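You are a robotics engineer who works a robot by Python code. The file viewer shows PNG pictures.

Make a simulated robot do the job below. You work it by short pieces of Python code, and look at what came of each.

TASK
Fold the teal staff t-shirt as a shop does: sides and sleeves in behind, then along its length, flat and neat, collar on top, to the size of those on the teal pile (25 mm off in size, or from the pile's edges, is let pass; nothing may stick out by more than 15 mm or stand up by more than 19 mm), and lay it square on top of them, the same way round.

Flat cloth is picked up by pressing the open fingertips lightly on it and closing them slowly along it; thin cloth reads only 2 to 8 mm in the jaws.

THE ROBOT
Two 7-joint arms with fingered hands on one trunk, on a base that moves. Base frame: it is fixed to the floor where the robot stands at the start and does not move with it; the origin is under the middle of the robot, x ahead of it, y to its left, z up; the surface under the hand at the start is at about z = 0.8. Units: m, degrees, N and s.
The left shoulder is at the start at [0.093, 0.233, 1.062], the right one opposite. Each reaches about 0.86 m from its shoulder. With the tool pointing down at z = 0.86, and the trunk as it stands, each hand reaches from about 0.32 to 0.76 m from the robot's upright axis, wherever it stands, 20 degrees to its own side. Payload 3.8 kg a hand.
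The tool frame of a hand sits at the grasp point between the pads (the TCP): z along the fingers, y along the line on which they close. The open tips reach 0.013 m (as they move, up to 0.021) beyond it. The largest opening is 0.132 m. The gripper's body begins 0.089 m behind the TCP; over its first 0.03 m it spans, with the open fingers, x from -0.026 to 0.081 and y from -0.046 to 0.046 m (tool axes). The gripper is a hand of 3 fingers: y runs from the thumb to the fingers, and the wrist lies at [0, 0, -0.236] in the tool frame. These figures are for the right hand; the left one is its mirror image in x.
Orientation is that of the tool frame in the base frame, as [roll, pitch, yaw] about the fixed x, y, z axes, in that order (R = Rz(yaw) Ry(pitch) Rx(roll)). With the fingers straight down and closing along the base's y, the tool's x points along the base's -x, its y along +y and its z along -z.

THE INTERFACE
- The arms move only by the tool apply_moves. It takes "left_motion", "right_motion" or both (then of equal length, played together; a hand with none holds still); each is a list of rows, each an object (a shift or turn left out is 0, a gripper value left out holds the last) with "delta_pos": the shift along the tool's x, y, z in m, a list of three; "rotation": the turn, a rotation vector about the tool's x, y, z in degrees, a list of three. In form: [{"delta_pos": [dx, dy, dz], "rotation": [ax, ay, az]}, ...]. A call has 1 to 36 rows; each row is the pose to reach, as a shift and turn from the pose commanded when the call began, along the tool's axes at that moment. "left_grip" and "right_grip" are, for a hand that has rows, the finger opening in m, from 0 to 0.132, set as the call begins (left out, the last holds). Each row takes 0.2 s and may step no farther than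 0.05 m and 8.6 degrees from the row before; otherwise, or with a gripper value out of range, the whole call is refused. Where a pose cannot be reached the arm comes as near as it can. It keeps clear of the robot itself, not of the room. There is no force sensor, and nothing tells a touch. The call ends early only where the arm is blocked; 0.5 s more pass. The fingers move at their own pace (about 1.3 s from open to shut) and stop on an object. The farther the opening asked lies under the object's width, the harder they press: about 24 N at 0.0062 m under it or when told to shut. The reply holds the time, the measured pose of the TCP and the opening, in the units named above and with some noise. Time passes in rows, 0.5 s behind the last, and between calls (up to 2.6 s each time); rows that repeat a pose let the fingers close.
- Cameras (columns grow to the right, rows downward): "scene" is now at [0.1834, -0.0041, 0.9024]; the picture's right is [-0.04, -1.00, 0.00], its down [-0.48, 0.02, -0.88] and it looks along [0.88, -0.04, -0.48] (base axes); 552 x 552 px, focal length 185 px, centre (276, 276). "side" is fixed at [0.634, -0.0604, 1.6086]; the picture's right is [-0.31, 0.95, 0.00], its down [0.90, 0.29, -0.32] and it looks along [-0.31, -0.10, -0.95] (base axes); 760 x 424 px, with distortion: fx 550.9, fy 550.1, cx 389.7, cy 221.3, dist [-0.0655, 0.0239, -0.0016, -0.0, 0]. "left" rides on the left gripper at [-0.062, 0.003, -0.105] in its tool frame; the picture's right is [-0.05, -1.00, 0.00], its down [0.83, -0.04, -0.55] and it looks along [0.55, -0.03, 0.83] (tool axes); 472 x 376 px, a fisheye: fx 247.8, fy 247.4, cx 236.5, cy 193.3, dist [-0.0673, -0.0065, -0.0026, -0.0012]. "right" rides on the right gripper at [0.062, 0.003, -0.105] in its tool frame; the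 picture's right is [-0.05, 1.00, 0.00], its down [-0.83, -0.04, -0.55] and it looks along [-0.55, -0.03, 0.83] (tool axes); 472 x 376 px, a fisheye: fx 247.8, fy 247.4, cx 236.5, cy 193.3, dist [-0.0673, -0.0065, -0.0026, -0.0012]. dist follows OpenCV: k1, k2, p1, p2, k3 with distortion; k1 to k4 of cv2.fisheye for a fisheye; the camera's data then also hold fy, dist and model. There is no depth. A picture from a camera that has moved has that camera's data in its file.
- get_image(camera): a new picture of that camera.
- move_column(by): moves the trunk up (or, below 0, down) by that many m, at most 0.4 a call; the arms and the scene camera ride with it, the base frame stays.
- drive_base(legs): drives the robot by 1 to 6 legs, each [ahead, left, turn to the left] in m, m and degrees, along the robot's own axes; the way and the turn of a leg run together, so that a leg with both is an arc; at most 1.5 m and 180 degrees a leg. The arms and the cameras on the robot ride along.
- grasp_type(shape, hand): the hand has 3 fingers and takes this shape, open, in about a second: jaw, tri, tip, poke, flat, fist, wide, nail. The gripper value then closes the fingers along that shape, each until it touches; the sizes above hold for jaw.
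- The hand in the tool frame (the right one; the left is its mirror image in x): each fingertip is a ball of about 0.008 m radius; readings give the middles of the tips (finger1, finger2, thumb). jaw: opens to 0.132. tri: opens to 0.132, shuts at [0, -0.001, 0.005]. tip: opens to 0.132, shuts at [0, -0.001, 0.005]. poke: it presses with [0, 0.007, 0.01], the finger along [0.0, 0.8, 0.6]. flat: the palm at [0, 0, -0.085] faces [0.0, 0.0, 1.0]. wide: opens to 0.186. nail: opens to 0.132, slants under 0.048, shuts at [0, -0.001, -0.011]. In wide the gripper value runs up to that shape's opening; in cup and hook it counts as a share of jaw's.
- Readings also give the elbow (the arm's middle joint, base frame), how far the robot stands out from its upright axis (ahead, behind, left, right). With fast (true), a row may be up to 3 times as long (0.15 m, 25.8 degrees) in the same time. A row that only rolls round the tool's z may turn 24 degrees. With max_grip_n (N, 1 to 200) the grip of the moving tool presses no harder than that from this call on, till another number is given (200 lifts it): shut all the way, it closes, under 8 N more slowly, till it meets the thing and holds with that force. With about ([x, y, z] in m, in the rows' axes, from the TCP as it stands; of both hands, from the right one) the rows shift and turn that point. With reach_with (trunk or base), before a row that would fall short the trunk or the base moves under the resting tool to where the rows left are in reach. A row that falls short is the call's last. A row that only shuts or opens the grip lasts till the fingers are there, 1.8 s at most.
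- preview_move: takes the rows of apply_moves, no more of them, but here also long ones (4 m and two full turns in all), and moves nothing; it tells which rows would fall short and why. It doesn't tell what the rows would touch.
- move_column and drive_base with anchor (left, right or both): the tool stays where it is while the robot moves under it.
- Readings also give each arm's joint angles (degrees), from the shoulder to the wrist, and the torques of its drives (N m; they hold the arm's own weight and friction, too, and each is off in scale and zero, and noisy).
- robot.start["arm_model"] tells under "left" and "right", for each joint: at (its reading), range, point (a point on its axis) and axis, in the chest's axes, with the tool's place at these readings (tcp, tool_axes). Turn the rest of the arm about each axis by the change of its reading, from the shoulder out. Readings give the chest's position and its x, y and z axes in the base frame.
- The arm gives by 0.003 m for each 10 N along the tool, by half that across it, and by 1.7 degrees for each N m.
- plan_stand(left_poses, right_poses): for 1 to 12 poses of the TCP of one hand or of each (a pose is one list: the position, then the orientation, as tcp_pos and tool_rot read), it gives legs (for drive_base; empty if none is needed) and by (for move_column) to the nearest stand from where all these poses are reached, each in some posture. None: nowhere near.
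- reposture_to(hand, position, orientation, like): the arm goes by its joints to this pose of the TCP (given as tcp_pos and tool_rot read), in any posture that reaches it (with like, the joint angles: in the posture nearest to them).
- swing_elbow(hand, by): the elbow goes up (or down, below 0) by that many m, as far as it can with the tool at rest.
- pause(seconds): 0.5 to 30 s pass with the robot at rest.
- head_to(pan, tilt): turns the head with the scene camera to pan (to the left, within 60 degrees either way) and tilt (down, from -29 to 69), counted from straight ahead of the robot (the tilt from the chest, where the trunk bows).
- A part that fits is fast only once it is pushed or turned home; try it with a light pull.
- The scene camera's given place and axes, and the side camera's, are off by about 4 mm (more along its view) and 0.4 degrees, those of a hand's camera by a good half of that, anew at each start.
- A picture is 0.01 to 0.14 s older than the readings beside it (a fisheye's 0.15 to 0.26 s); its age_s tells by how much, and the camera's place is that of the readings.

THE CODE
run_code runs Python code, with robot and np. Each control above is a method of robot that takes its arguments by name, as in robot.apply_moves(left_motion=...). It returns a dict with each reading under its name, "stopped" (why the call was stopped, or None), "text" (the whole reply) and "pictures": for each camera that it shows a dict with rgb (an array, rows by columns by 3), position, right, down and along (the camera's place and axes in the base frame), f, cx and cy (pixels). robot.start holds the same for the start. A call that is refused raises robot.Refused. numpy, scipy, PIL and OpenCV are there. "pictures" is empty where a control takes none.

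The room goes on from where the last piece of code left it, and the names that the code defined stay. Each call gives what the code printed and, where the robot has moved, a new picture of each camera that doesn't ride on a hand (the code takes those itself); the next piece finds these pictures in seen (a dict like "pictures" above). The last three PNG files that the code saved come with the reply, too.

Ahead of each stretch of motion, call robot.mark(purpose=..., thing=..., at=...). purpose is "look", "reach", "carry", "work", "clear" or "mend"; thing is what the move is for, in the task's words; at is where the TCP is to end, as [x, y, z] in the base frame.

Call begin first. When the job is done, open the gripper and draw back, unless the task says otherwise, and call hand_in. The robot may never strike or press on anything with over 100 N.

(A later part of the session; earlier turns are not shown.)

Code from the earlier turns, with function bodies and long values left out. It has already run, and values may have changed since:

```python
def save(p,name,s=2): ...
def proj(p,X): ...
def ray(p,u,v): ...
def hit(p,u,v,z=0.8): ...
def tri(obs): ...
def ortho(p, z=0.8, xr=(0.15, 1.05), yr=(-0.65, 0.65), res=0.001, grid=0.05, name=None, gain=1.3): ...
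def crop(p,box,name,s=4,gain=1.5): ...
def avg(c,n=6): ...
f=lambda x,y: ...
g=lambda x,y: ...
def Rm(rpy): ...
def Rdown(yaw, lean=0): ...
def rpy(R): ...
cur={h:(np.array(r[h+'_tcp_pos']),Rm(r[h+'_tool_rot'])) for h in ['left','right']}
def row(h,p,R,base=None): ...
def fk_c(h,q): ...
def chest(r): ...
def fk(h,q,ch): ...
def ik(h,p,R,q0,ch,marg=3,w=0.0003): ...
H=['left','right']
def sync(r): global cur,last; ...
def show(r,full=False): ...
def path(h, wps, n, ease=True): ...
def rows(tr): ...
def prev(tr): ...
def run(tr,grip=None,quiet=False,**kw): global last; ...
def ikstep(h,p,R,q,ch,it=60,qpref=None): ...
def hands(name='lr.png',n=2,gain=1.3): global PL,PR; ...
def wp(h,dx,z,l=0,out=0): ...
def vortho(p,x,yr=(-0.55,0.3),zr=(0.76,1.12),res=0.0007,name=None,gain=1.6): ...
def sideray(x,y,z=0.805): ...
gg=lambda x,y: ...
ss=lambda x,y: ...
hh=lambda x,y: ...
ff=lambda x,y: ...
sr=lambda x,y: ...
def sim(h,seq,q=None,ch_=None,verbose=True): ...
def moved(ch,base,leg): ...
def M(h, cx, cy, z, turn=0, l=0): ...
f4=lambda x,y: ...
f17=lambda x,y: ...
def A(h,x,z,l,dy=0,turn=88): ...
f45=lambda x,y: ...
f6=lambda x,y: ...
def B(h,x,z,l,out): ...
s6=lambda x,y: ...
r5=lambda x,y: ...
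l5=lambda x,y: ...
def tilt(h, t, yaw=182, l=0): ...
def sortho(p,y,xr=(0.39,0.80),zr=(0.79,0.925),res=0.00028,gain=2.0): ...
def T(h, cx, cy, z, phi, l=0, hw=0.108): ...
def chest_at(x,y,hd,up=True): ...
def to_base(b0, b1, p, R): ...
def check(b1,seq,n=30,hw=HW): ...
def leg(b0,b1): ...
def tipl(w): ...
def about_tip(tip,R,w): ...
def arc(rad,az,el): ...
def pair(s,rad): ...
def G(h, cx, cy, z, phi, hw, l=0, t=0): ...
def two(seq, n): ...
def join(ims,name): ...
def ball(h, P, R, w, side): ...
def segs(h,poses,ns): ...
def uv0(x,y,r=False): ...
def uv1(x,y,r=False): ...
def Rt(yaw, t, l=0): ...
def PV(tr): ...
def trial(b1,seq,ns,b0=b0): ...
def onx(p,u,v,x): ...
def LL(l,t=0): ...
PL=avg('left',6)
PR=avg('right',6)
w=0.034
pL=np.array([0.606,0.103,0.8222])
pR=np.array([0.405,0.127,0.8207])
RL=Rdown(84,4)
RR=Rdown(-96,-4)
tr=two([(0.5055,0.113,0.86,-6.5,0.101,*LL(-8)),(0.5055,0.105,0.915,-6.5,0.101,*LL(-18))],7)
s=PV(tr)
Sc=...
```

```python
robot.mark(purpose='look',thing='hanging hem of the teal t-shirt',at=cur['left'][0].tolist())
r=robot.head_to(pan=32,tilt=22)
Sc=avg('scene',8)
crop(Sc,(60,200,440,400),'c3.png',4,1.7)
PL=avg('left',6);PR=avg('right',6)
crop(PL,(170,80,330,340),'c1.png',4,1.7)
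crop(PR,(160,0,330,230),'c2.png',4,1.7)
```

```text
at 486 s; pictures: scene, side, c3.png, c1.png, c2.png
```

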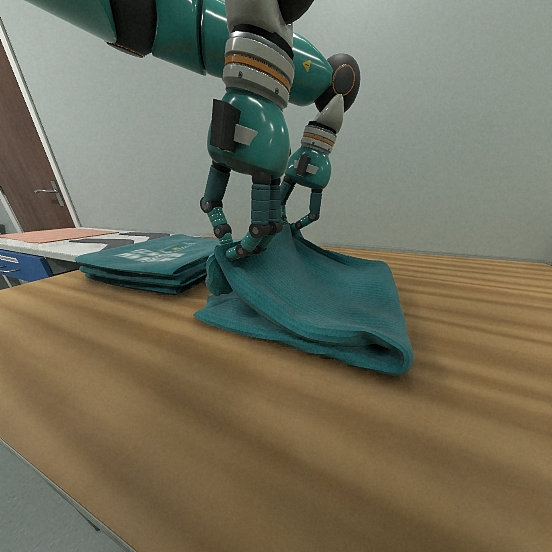

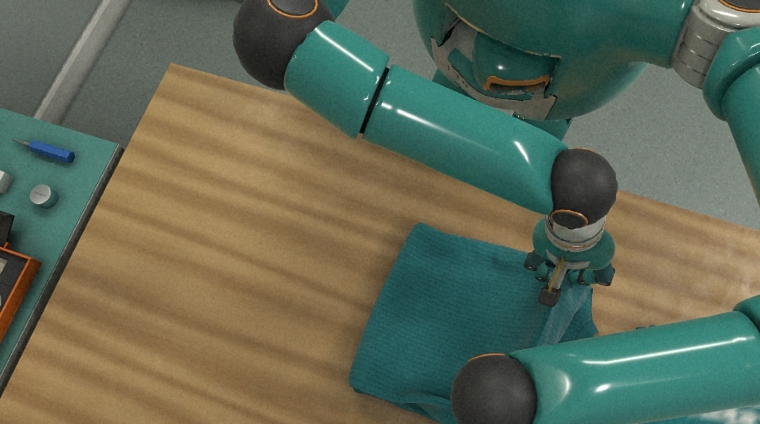

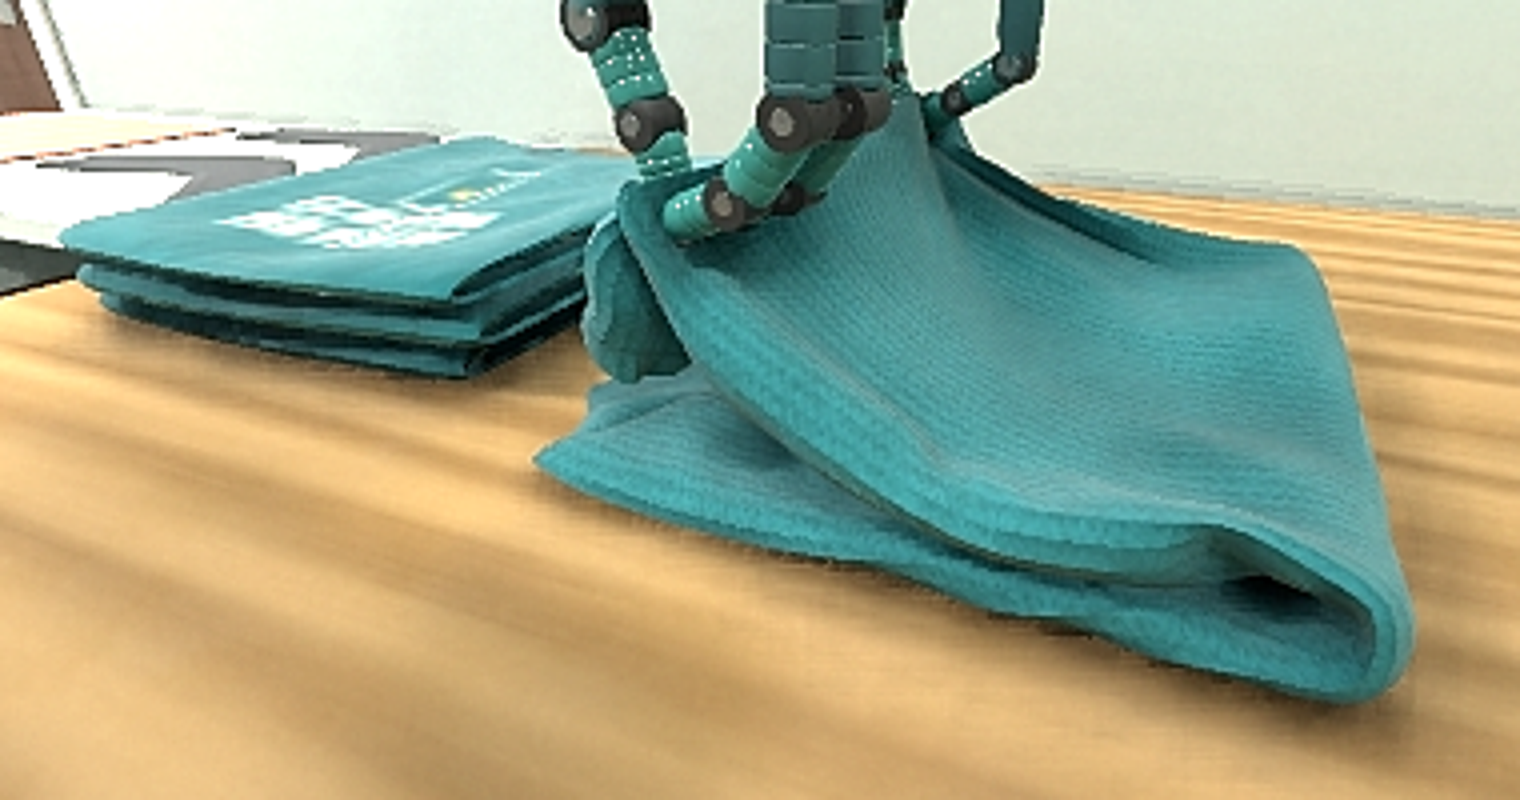

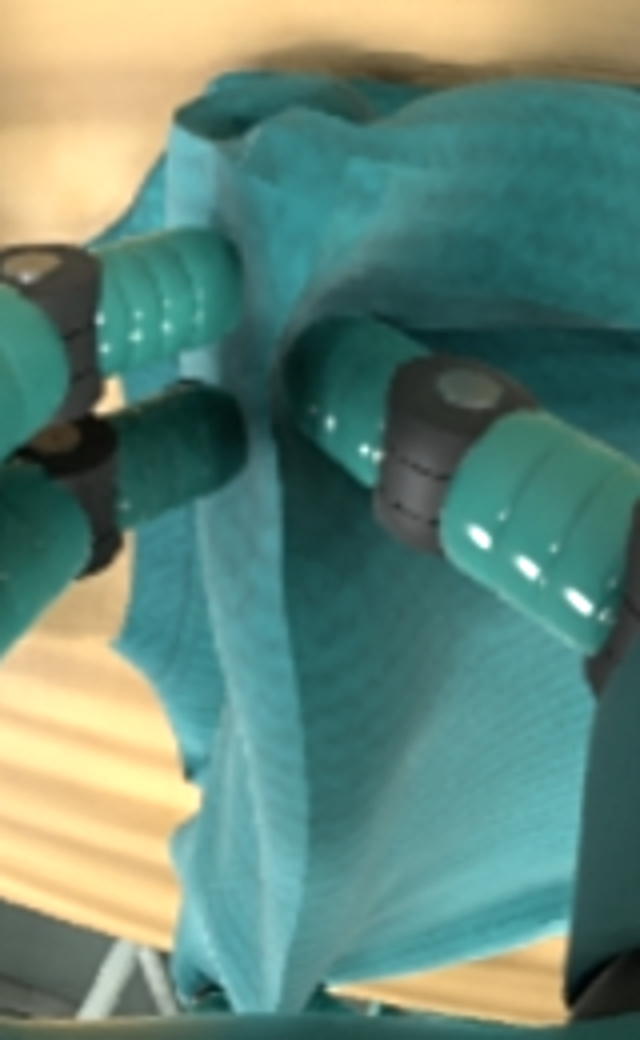

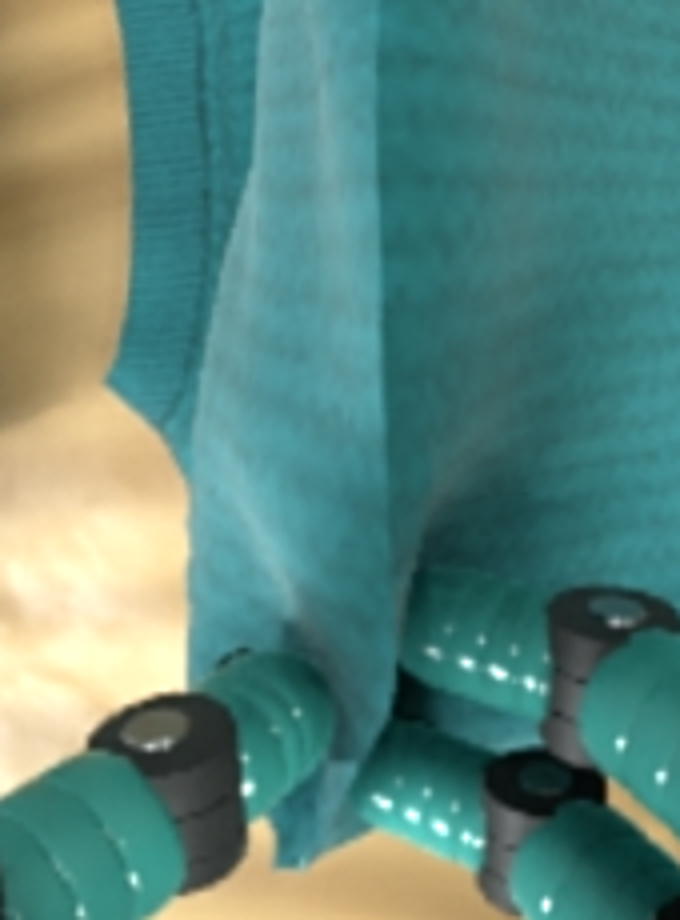

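```python
robot.mark(purpose='mend',thing='hem of the teal t-shirt',at=[0.602,0.057,0.84])
tr=two([(0.507,0.128,0.912,-6.5,0.101,*LL(-30)),(0.507,0.128,0.892,-6.5,0.101,*LL(-30)),(0.505,0.103,0.874,-6.5,0.101,*LL(-25)),(0.503,0.082,0.853,-7,0.101,*LL(-16)),(0.503,0.07,0.84,-7,0.101,*LL(-10))],12)
s=PV(tr); print(s)
if s=='OK':
    r=run(tr)
    Sc=avg('scene',5)
    crop(Sc,(100,200,440,400),'c3.png',4,1.6)
    hands('lr.png',3)
    a=ortho(PL,0.812,(0.33,0.68),(-0.1,0.23),0.0005,0.025,None,1.5)
    b=ortho(PR,0.812,(0.33,0.68),(-0.1,0.23),0.0005,0.025,None,1.5)
    join([a,b],'ol.png')
```

```text
OK
t 489.1 stopped None base [0.0168, -0.0317, -12.2] chest [0.0513, -0.0372, 1.1003]
  left [0.6033, 0.0584, 0.8397] [170.1, -0.1, 173.0] w 0.0078 err [ 0.1  0.7 -0.3]
     q [113.9, 57.7, -94.6, 89.2, -85.0, 81.8, -30.1] tq [15.36, 4.23, 5.01, -0.24, 0.07, 0.13, -0.05] tips [[-0.0119, 0.0101, 0.0039], [0.0116, 0.0095, 0.0047], [0.0, -0.0107, 0.002]]
  right [0.4032, 0.0829, 0.8401] [-170.0, -0.2, -6.8] w 0.0078 err [0.4 0.6 0.1]
     q [126.7, 14.4, -92.3, 91.9, -81.0, 61.2, 6.8] tq [11.87, 5.71, 7.67, -0.95, -0.01, 0.1, 0.0] tips [[0.011, 0.0178, 0.004], [-0.0119, 0.011, 0.0039], [-0.0002, -0.0067, 0.0032]]
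at 489 s; pictures: scene, side, c3.png, lr.png, ol.png
```

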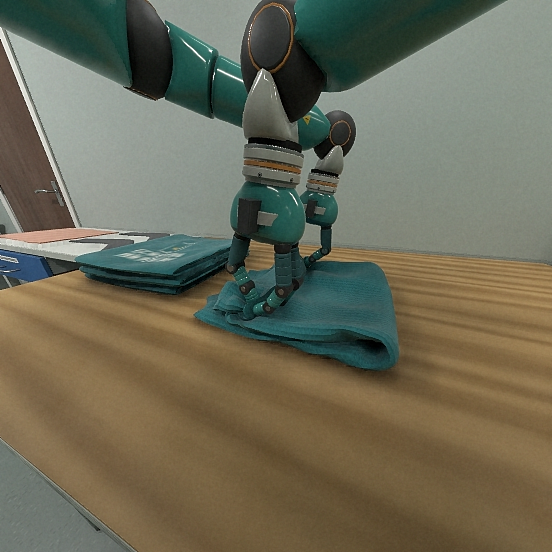

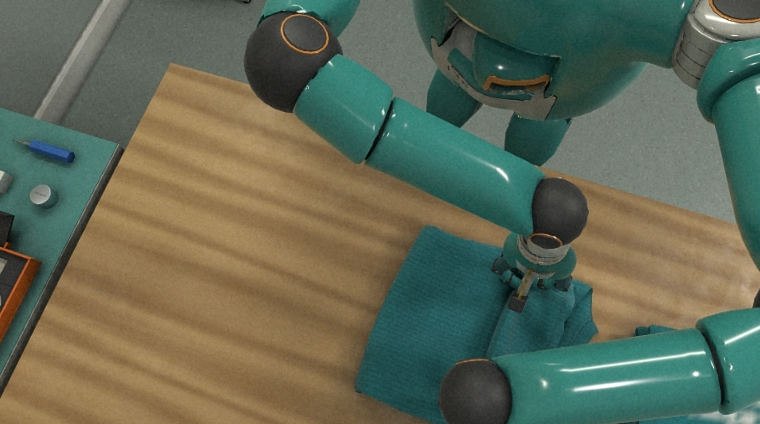

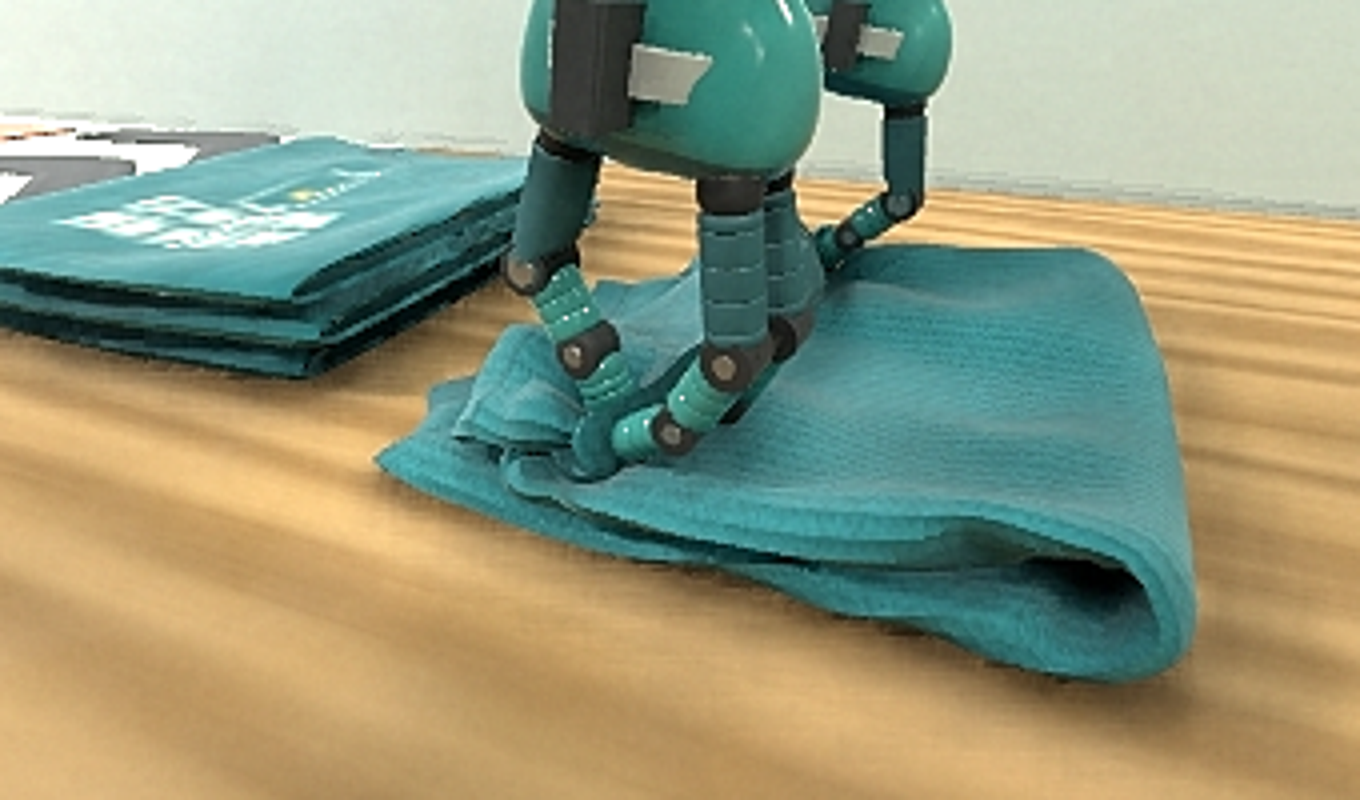

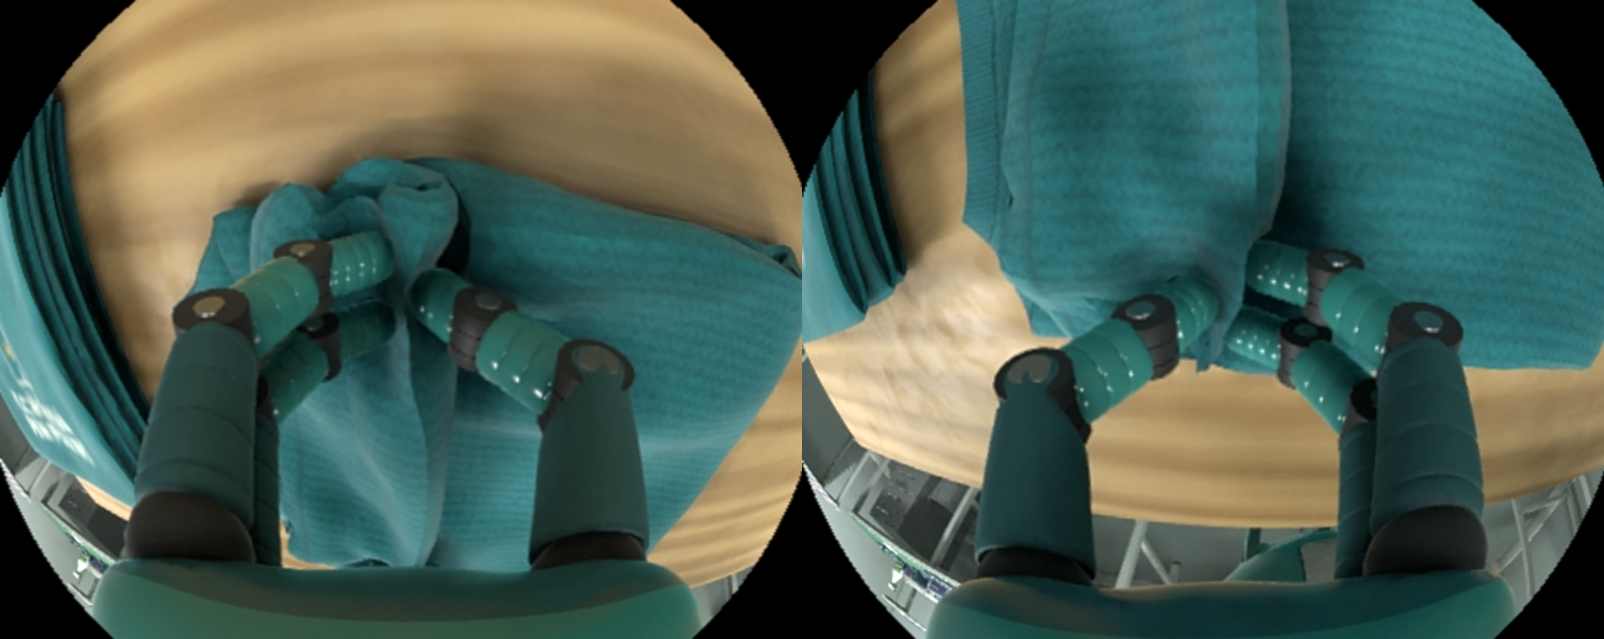

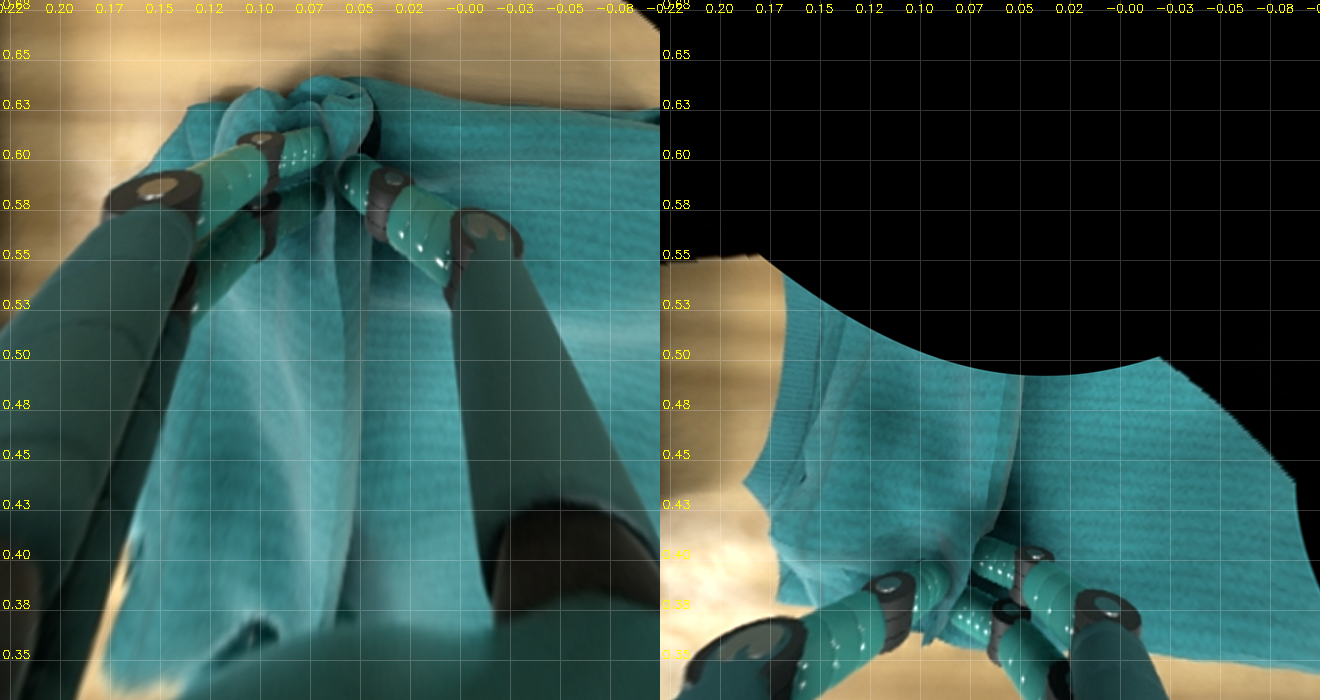

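```python
robot.mark(purpose='mend',thing='hem of the teal t-shirt',at=[0.60,0.015,0.845])
tr={'left':path('left',[((0.602,0.04,0.852),Rdown(82,12)),((0.60,0.012,0.846),Rdown(80,10))],7),
    'right':path('right',[((0.402,0.07,0.85),Rdown(-98,-12)),((0.403,0.052,0.845),Rdown(-100,-10))],7)}
s=PV(tr); print(s)
if s=='OK':
    r=run(tr)
    Sc=avg('scene',5)
    crop(Sc,(100,200,440,400),'c3.png',4,1.6)
    hands('lr.png',3)
    a=ortho(PL,0.815,(0.33,0.68),(-0.1,0.23),0.0005,0.025,None,1.5)
    b=ortho(PR,0.815,(0.33,0.68),(-0.1,0.23),0.0005,0.025,None,1.5)
    join([a,b],'ol.png')
```

```text
OK
t 490.9 stopped None base [0.0168, -0.0317, -12.2] chest [0.0509, -0.037, 1.1018]
  left [0.6008, 0.0124, 0.846] [169.8, 0.2, 169.9] w 0.0078 err [0.8 0.4 0. ]
     q [115.7, 51.0, -94.7, 85.5, -84.2, 82.4, -29.9] tq [16.26, 5.31, 5.27, 0.07, -0.04, 0.08, -0.03] tips [[-0.0119, 0.0101, 0.0039], [0.0116, 0.0095, 0.0047], [0.0, -0.0107, 0.002]]
  right [0.4032, 0.0524, 0.8446] [-169.8, -0.1, -9.9] w 0.0077 err [ 0.2  0.4 -0.4]
     q [126.3, 19.8, -93.1, 97.9, -82.2, 60.3, 10.6] tq [12.77, 4.72, 7.98, -1.03, 0.06, 0.09, 0.0] tips [[0.011, 0.0178, 0.004], [-0.0119, 0.011, 0.0039], [-0.0002, -0.0067, 0.0032]]
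at 492 s; pictures: scene, side, c3.png, lr.png, ol.png
```

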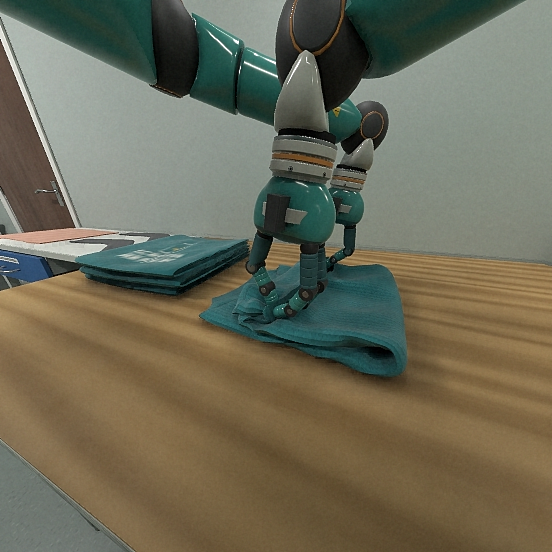

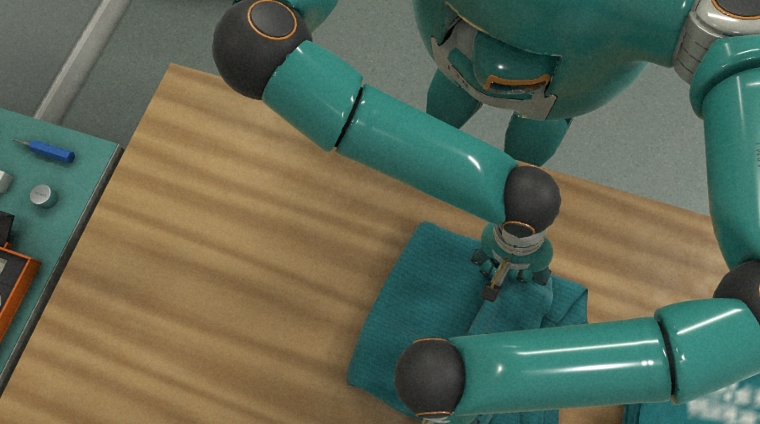

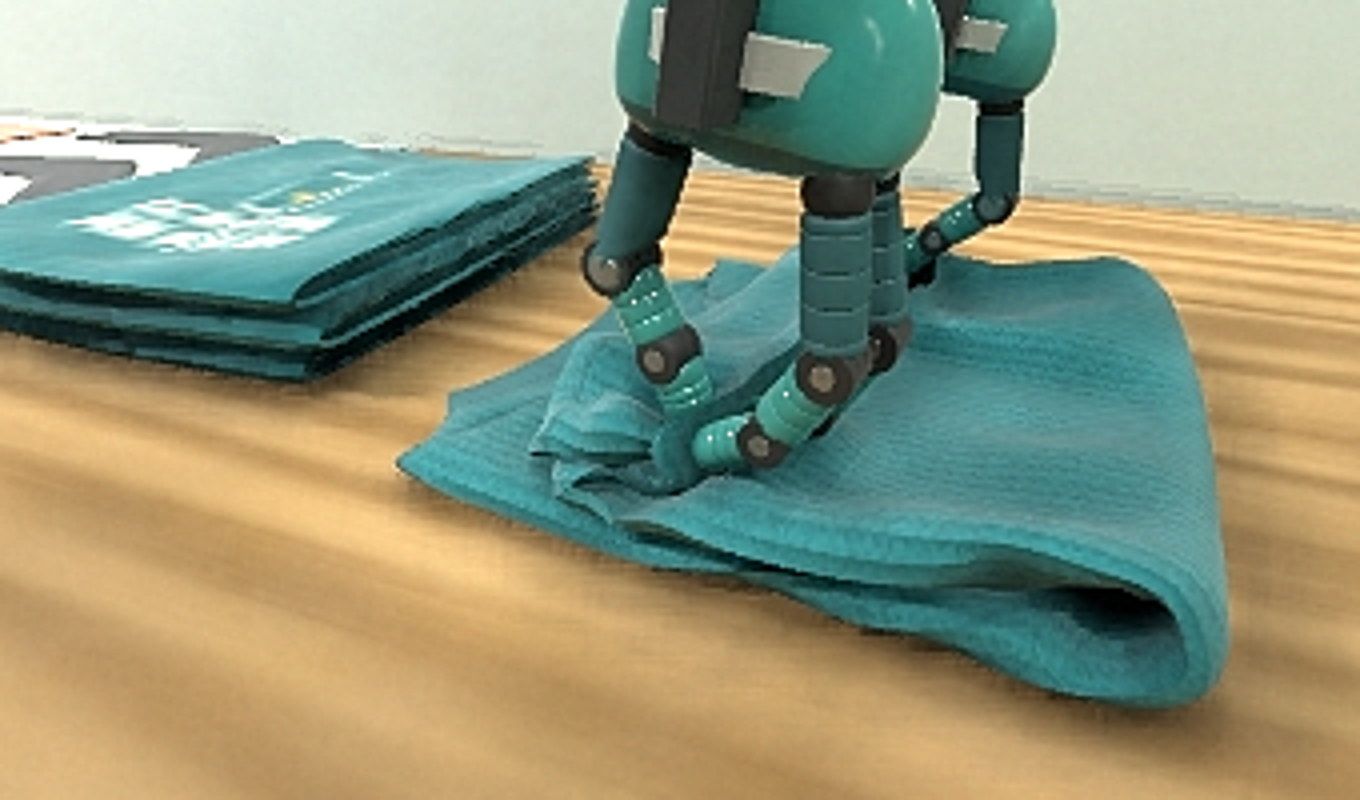

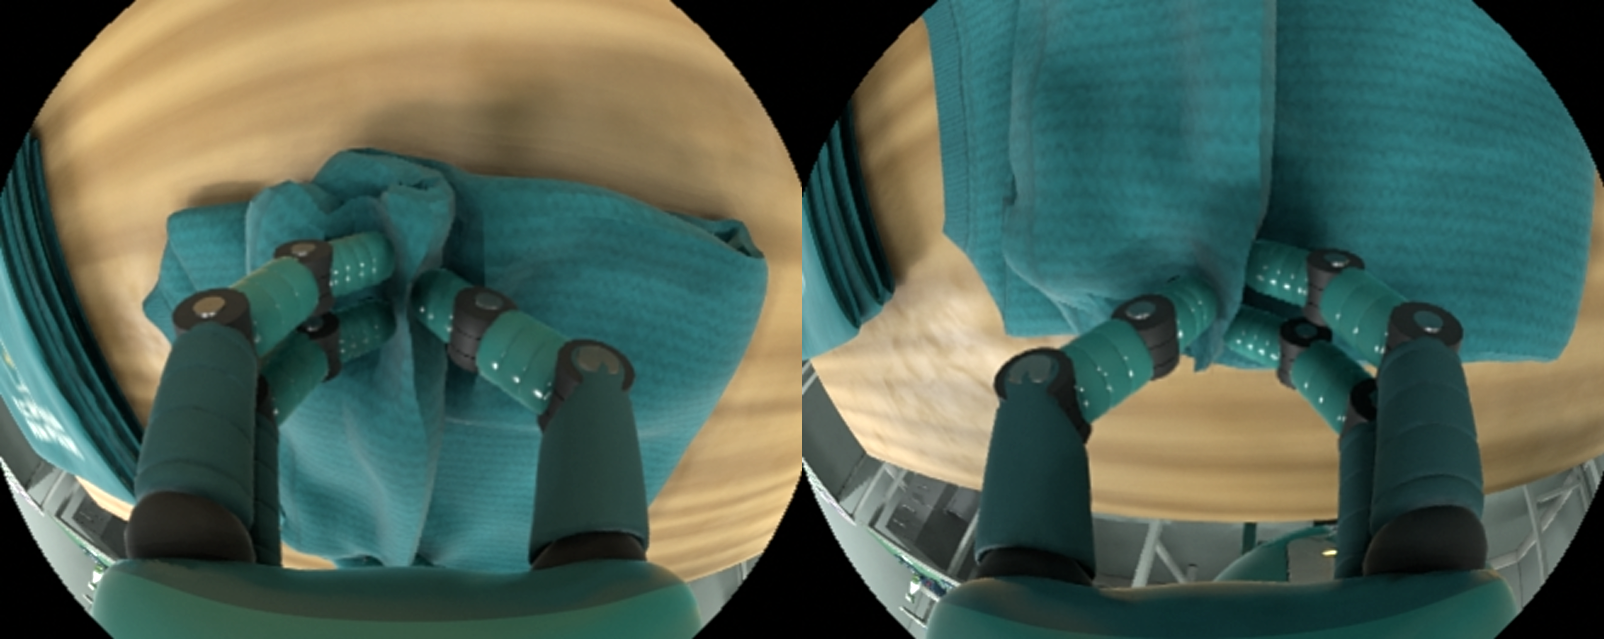

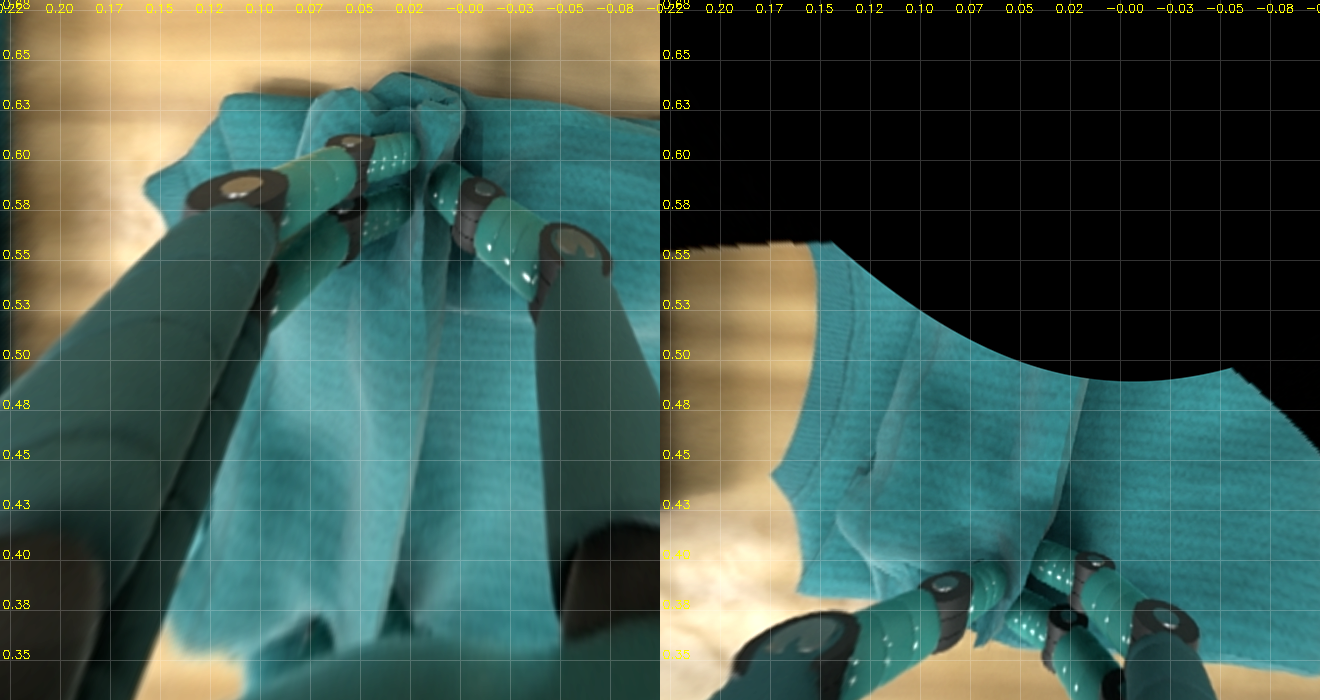

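```python
robot.mark(purpose='clear',thing='hem of the teal t-shirt',at=[0.60,0.05,0.90])
r=run({h:[cur[h]]*2 for h in H},grip=0.032,quiet=True)
tr={'left':path('left',[((0.60,0.008,0.875),Rdown(80,4)),((0.59,0.055,0.905),Rdown(82,-12))],7),
    'right':path('right',[((0.403,0.048,0.875),Rdown(-100,-4)),((0.40,0.085,0.905),Rdown(-98,12))],7)}
s=PV(tr); print(s)
if s=='OK':
    r=run(tr)
    Sc=avg('scene',6)
    crop(Sc,(160,220,440,400),'c3.png',5,1.6)
    hands('lr.png',5)
    a=ortho(PL,0.825,(0.33,0.68),(-0.15,0.2),0.0005,0.025,None,1.5)
    b=ortho(PR,0.825,(0.33,0.68),(-0.15,0.2),0.0005,0.025,None,1.5)
    join([a,b],'ol.png')
```

```text
OK
t 494.5 stopped None base [0.0168, -0.0317, -12.2] chest [0.051, -0.0374, 1.1018]
  left [0.5907, 0.0552, 0.9049] [-168.0, 0.1, 172.2] w 0.0338 err [ 0.7  0.2 -0.1]
     q [111.1, 72.6, -84.1, 96.0, -72.1, 73.6, -40.2] tq [14.52, 4.63, 5.74, -0.63, 0.2, 0.02, -0.07] tips [[-0.0115, 0.0242, 0.0049], [0.0114, 0.0244, 0.0046], [0.0005, -0.0248, 0.0039]]
  right [0.3998, 0.0853, 0.905] [168.0, 0.0, -7.8] w 0.0332 err [-0.2  0.3  0. ]
     q [137.2, 0.3, -89.9, 68.9, -66.7, 88.1, -1.1] tq [11.98, 7.88, 6.93, -1.62, -0.06, 0.24, 0.0] tips [[0.012, 0.0232, 0.005], [-0.0125, 0.0238, 0.0042], [-0.0003, -0.025, 0.0038]]
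at 494 s; pictures: scene, side, c3.png, lr.png, ol.png
```

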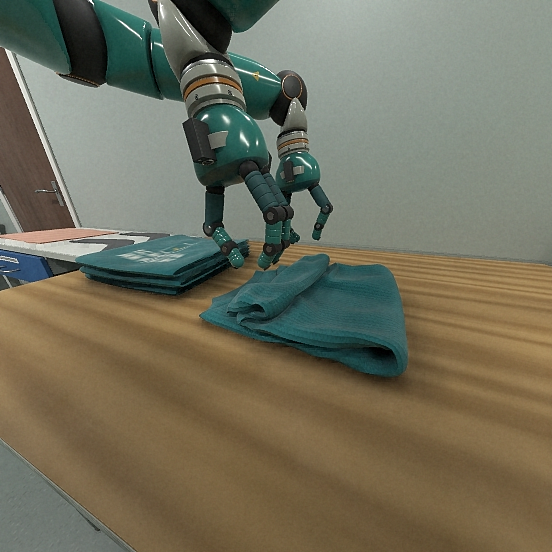

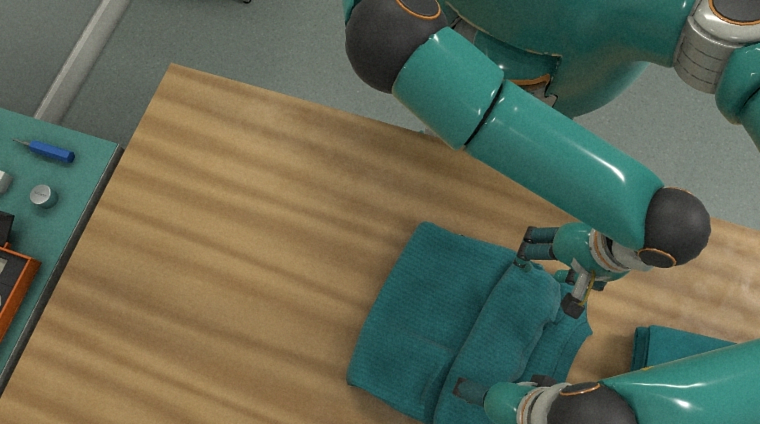

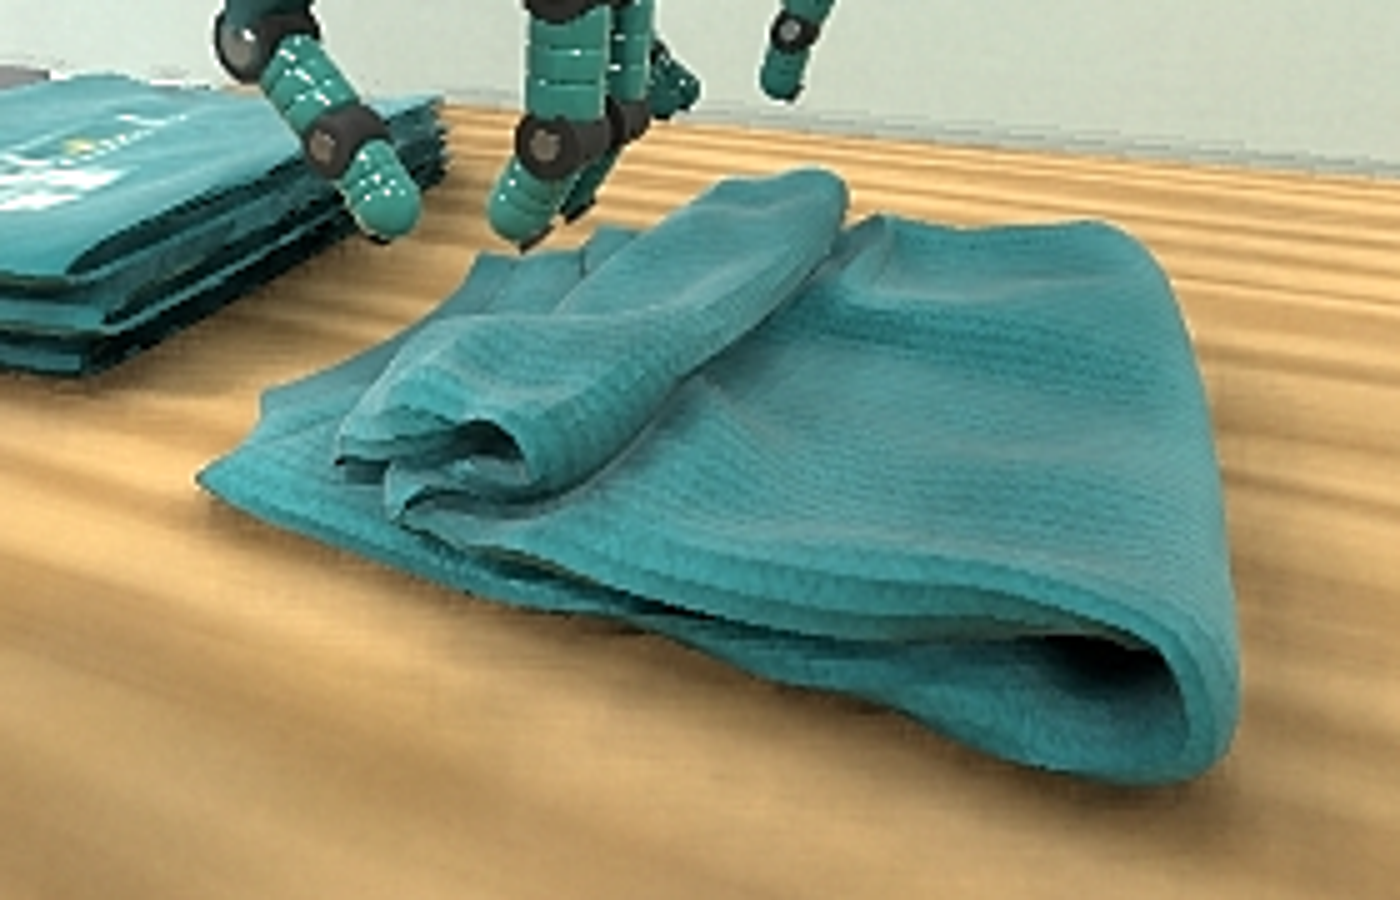

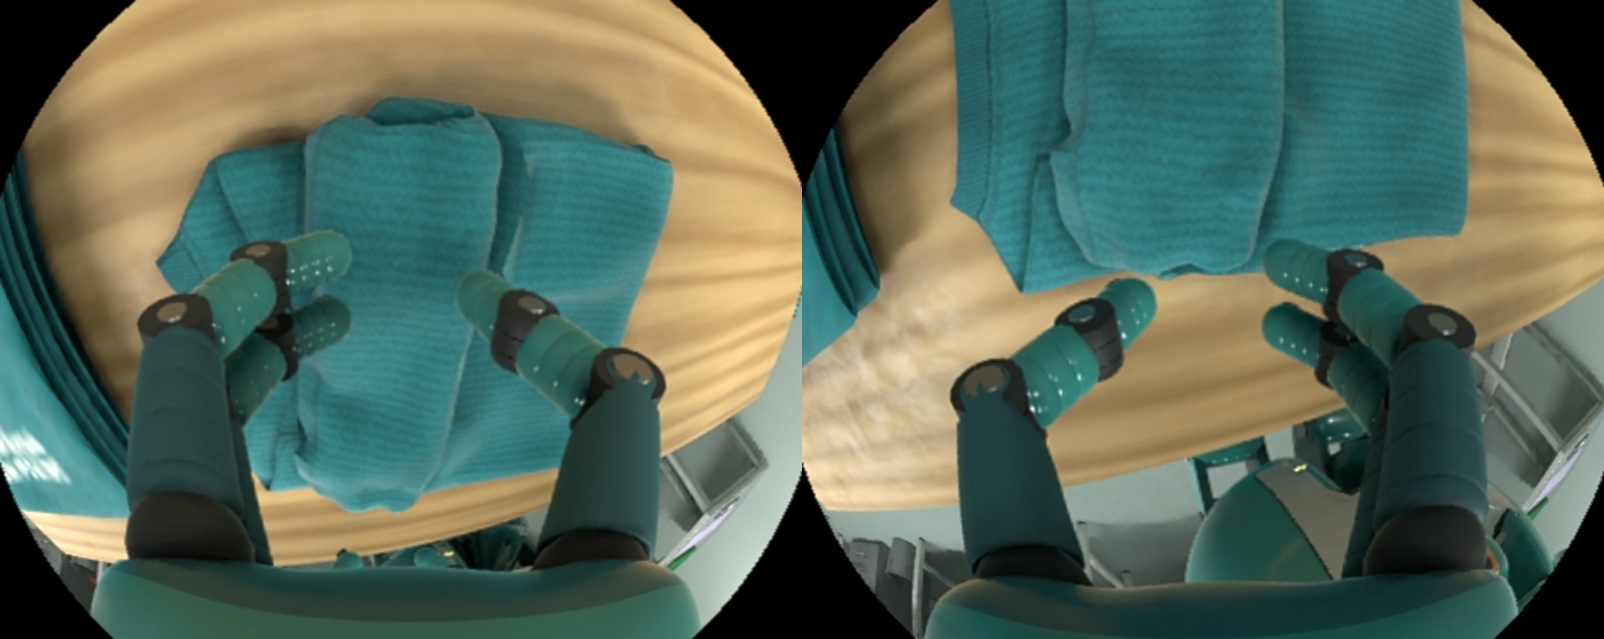

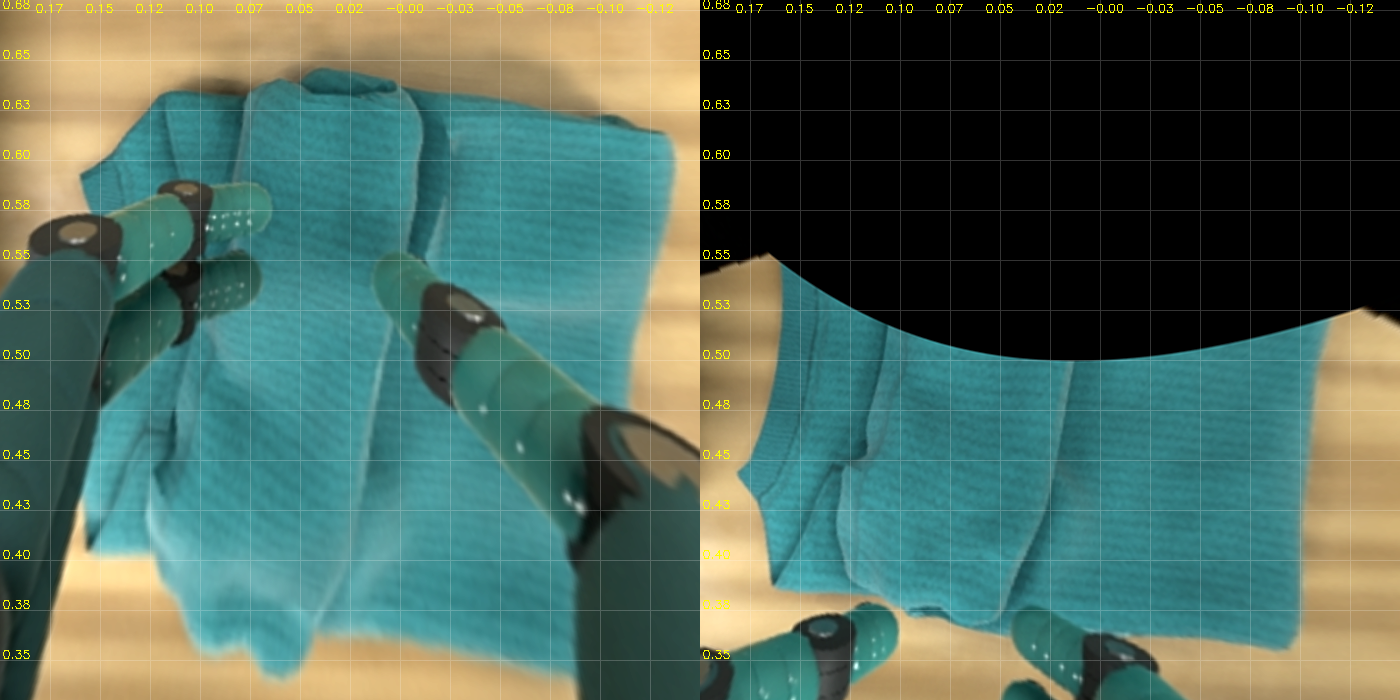

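```python
pL=np.array([0.61,0.066,0.8295]); pR=np.array([0.411,0.117,0.828])
RL=Rdown(81,0); RR=Rdown(-99,0)
robot.mark(purpose='mend',thing='both hem corners of the teal t-shirt',at=pL.tolist())
tr={'left':path('left',[(pL+[0,0,0.03],RL),(pL,RL)],7),'right':path('right',[(pR+[0,0,0.03],RR),(pR,RR)],7)}
print(PV(tr))
r=run(tr)
hands('lr0.png',4); Sc=avg('scene',6); crop(Sc,(160,220,440,400),'c3.png',5,1.6)
```

```text
OK
t 496.4 stopped None base [0.0168, -0.0317, -12.2] chest [0.0507, -0.0372, 1.1011]
  left [0.6104, 0.0654, 0.8307] [-179.5, -0.1, 170.7] w 0.0322 err [ 0.4 -0.6  1.2]
     q [109.7, 63.6, -91.8, 89.6, -81.3, 73.6, -39.0] tq [12.26, 5.72, 3.55, -0.39, -0.22, 0.3, -0.12] tips [[-0.0116, 0.0219, 0.0048], [0.0114, 0.0229, 0.0053], [0.0001, -0.0236, 0.003]]
  right [0.411, 0.1178, 0.8286] [180.0, -0.3, -9.2] w 0.0334 err [0.  0.8 0.6]
     q [129.7, -0.2, -94.0, 71.6, -73.4, 71.0, 2.1] tq [10.61, 5.14, 5.8, -1.25, 0.11, 0.06, -0.02] tips [[0.012, 0.0232, 0.005], [-0.0122, 0.0229, 0.0049], [-0.0003, -0.025, 0.0038]]
at 497 s; pictures: scene, side, lr0.png, c3.png
```

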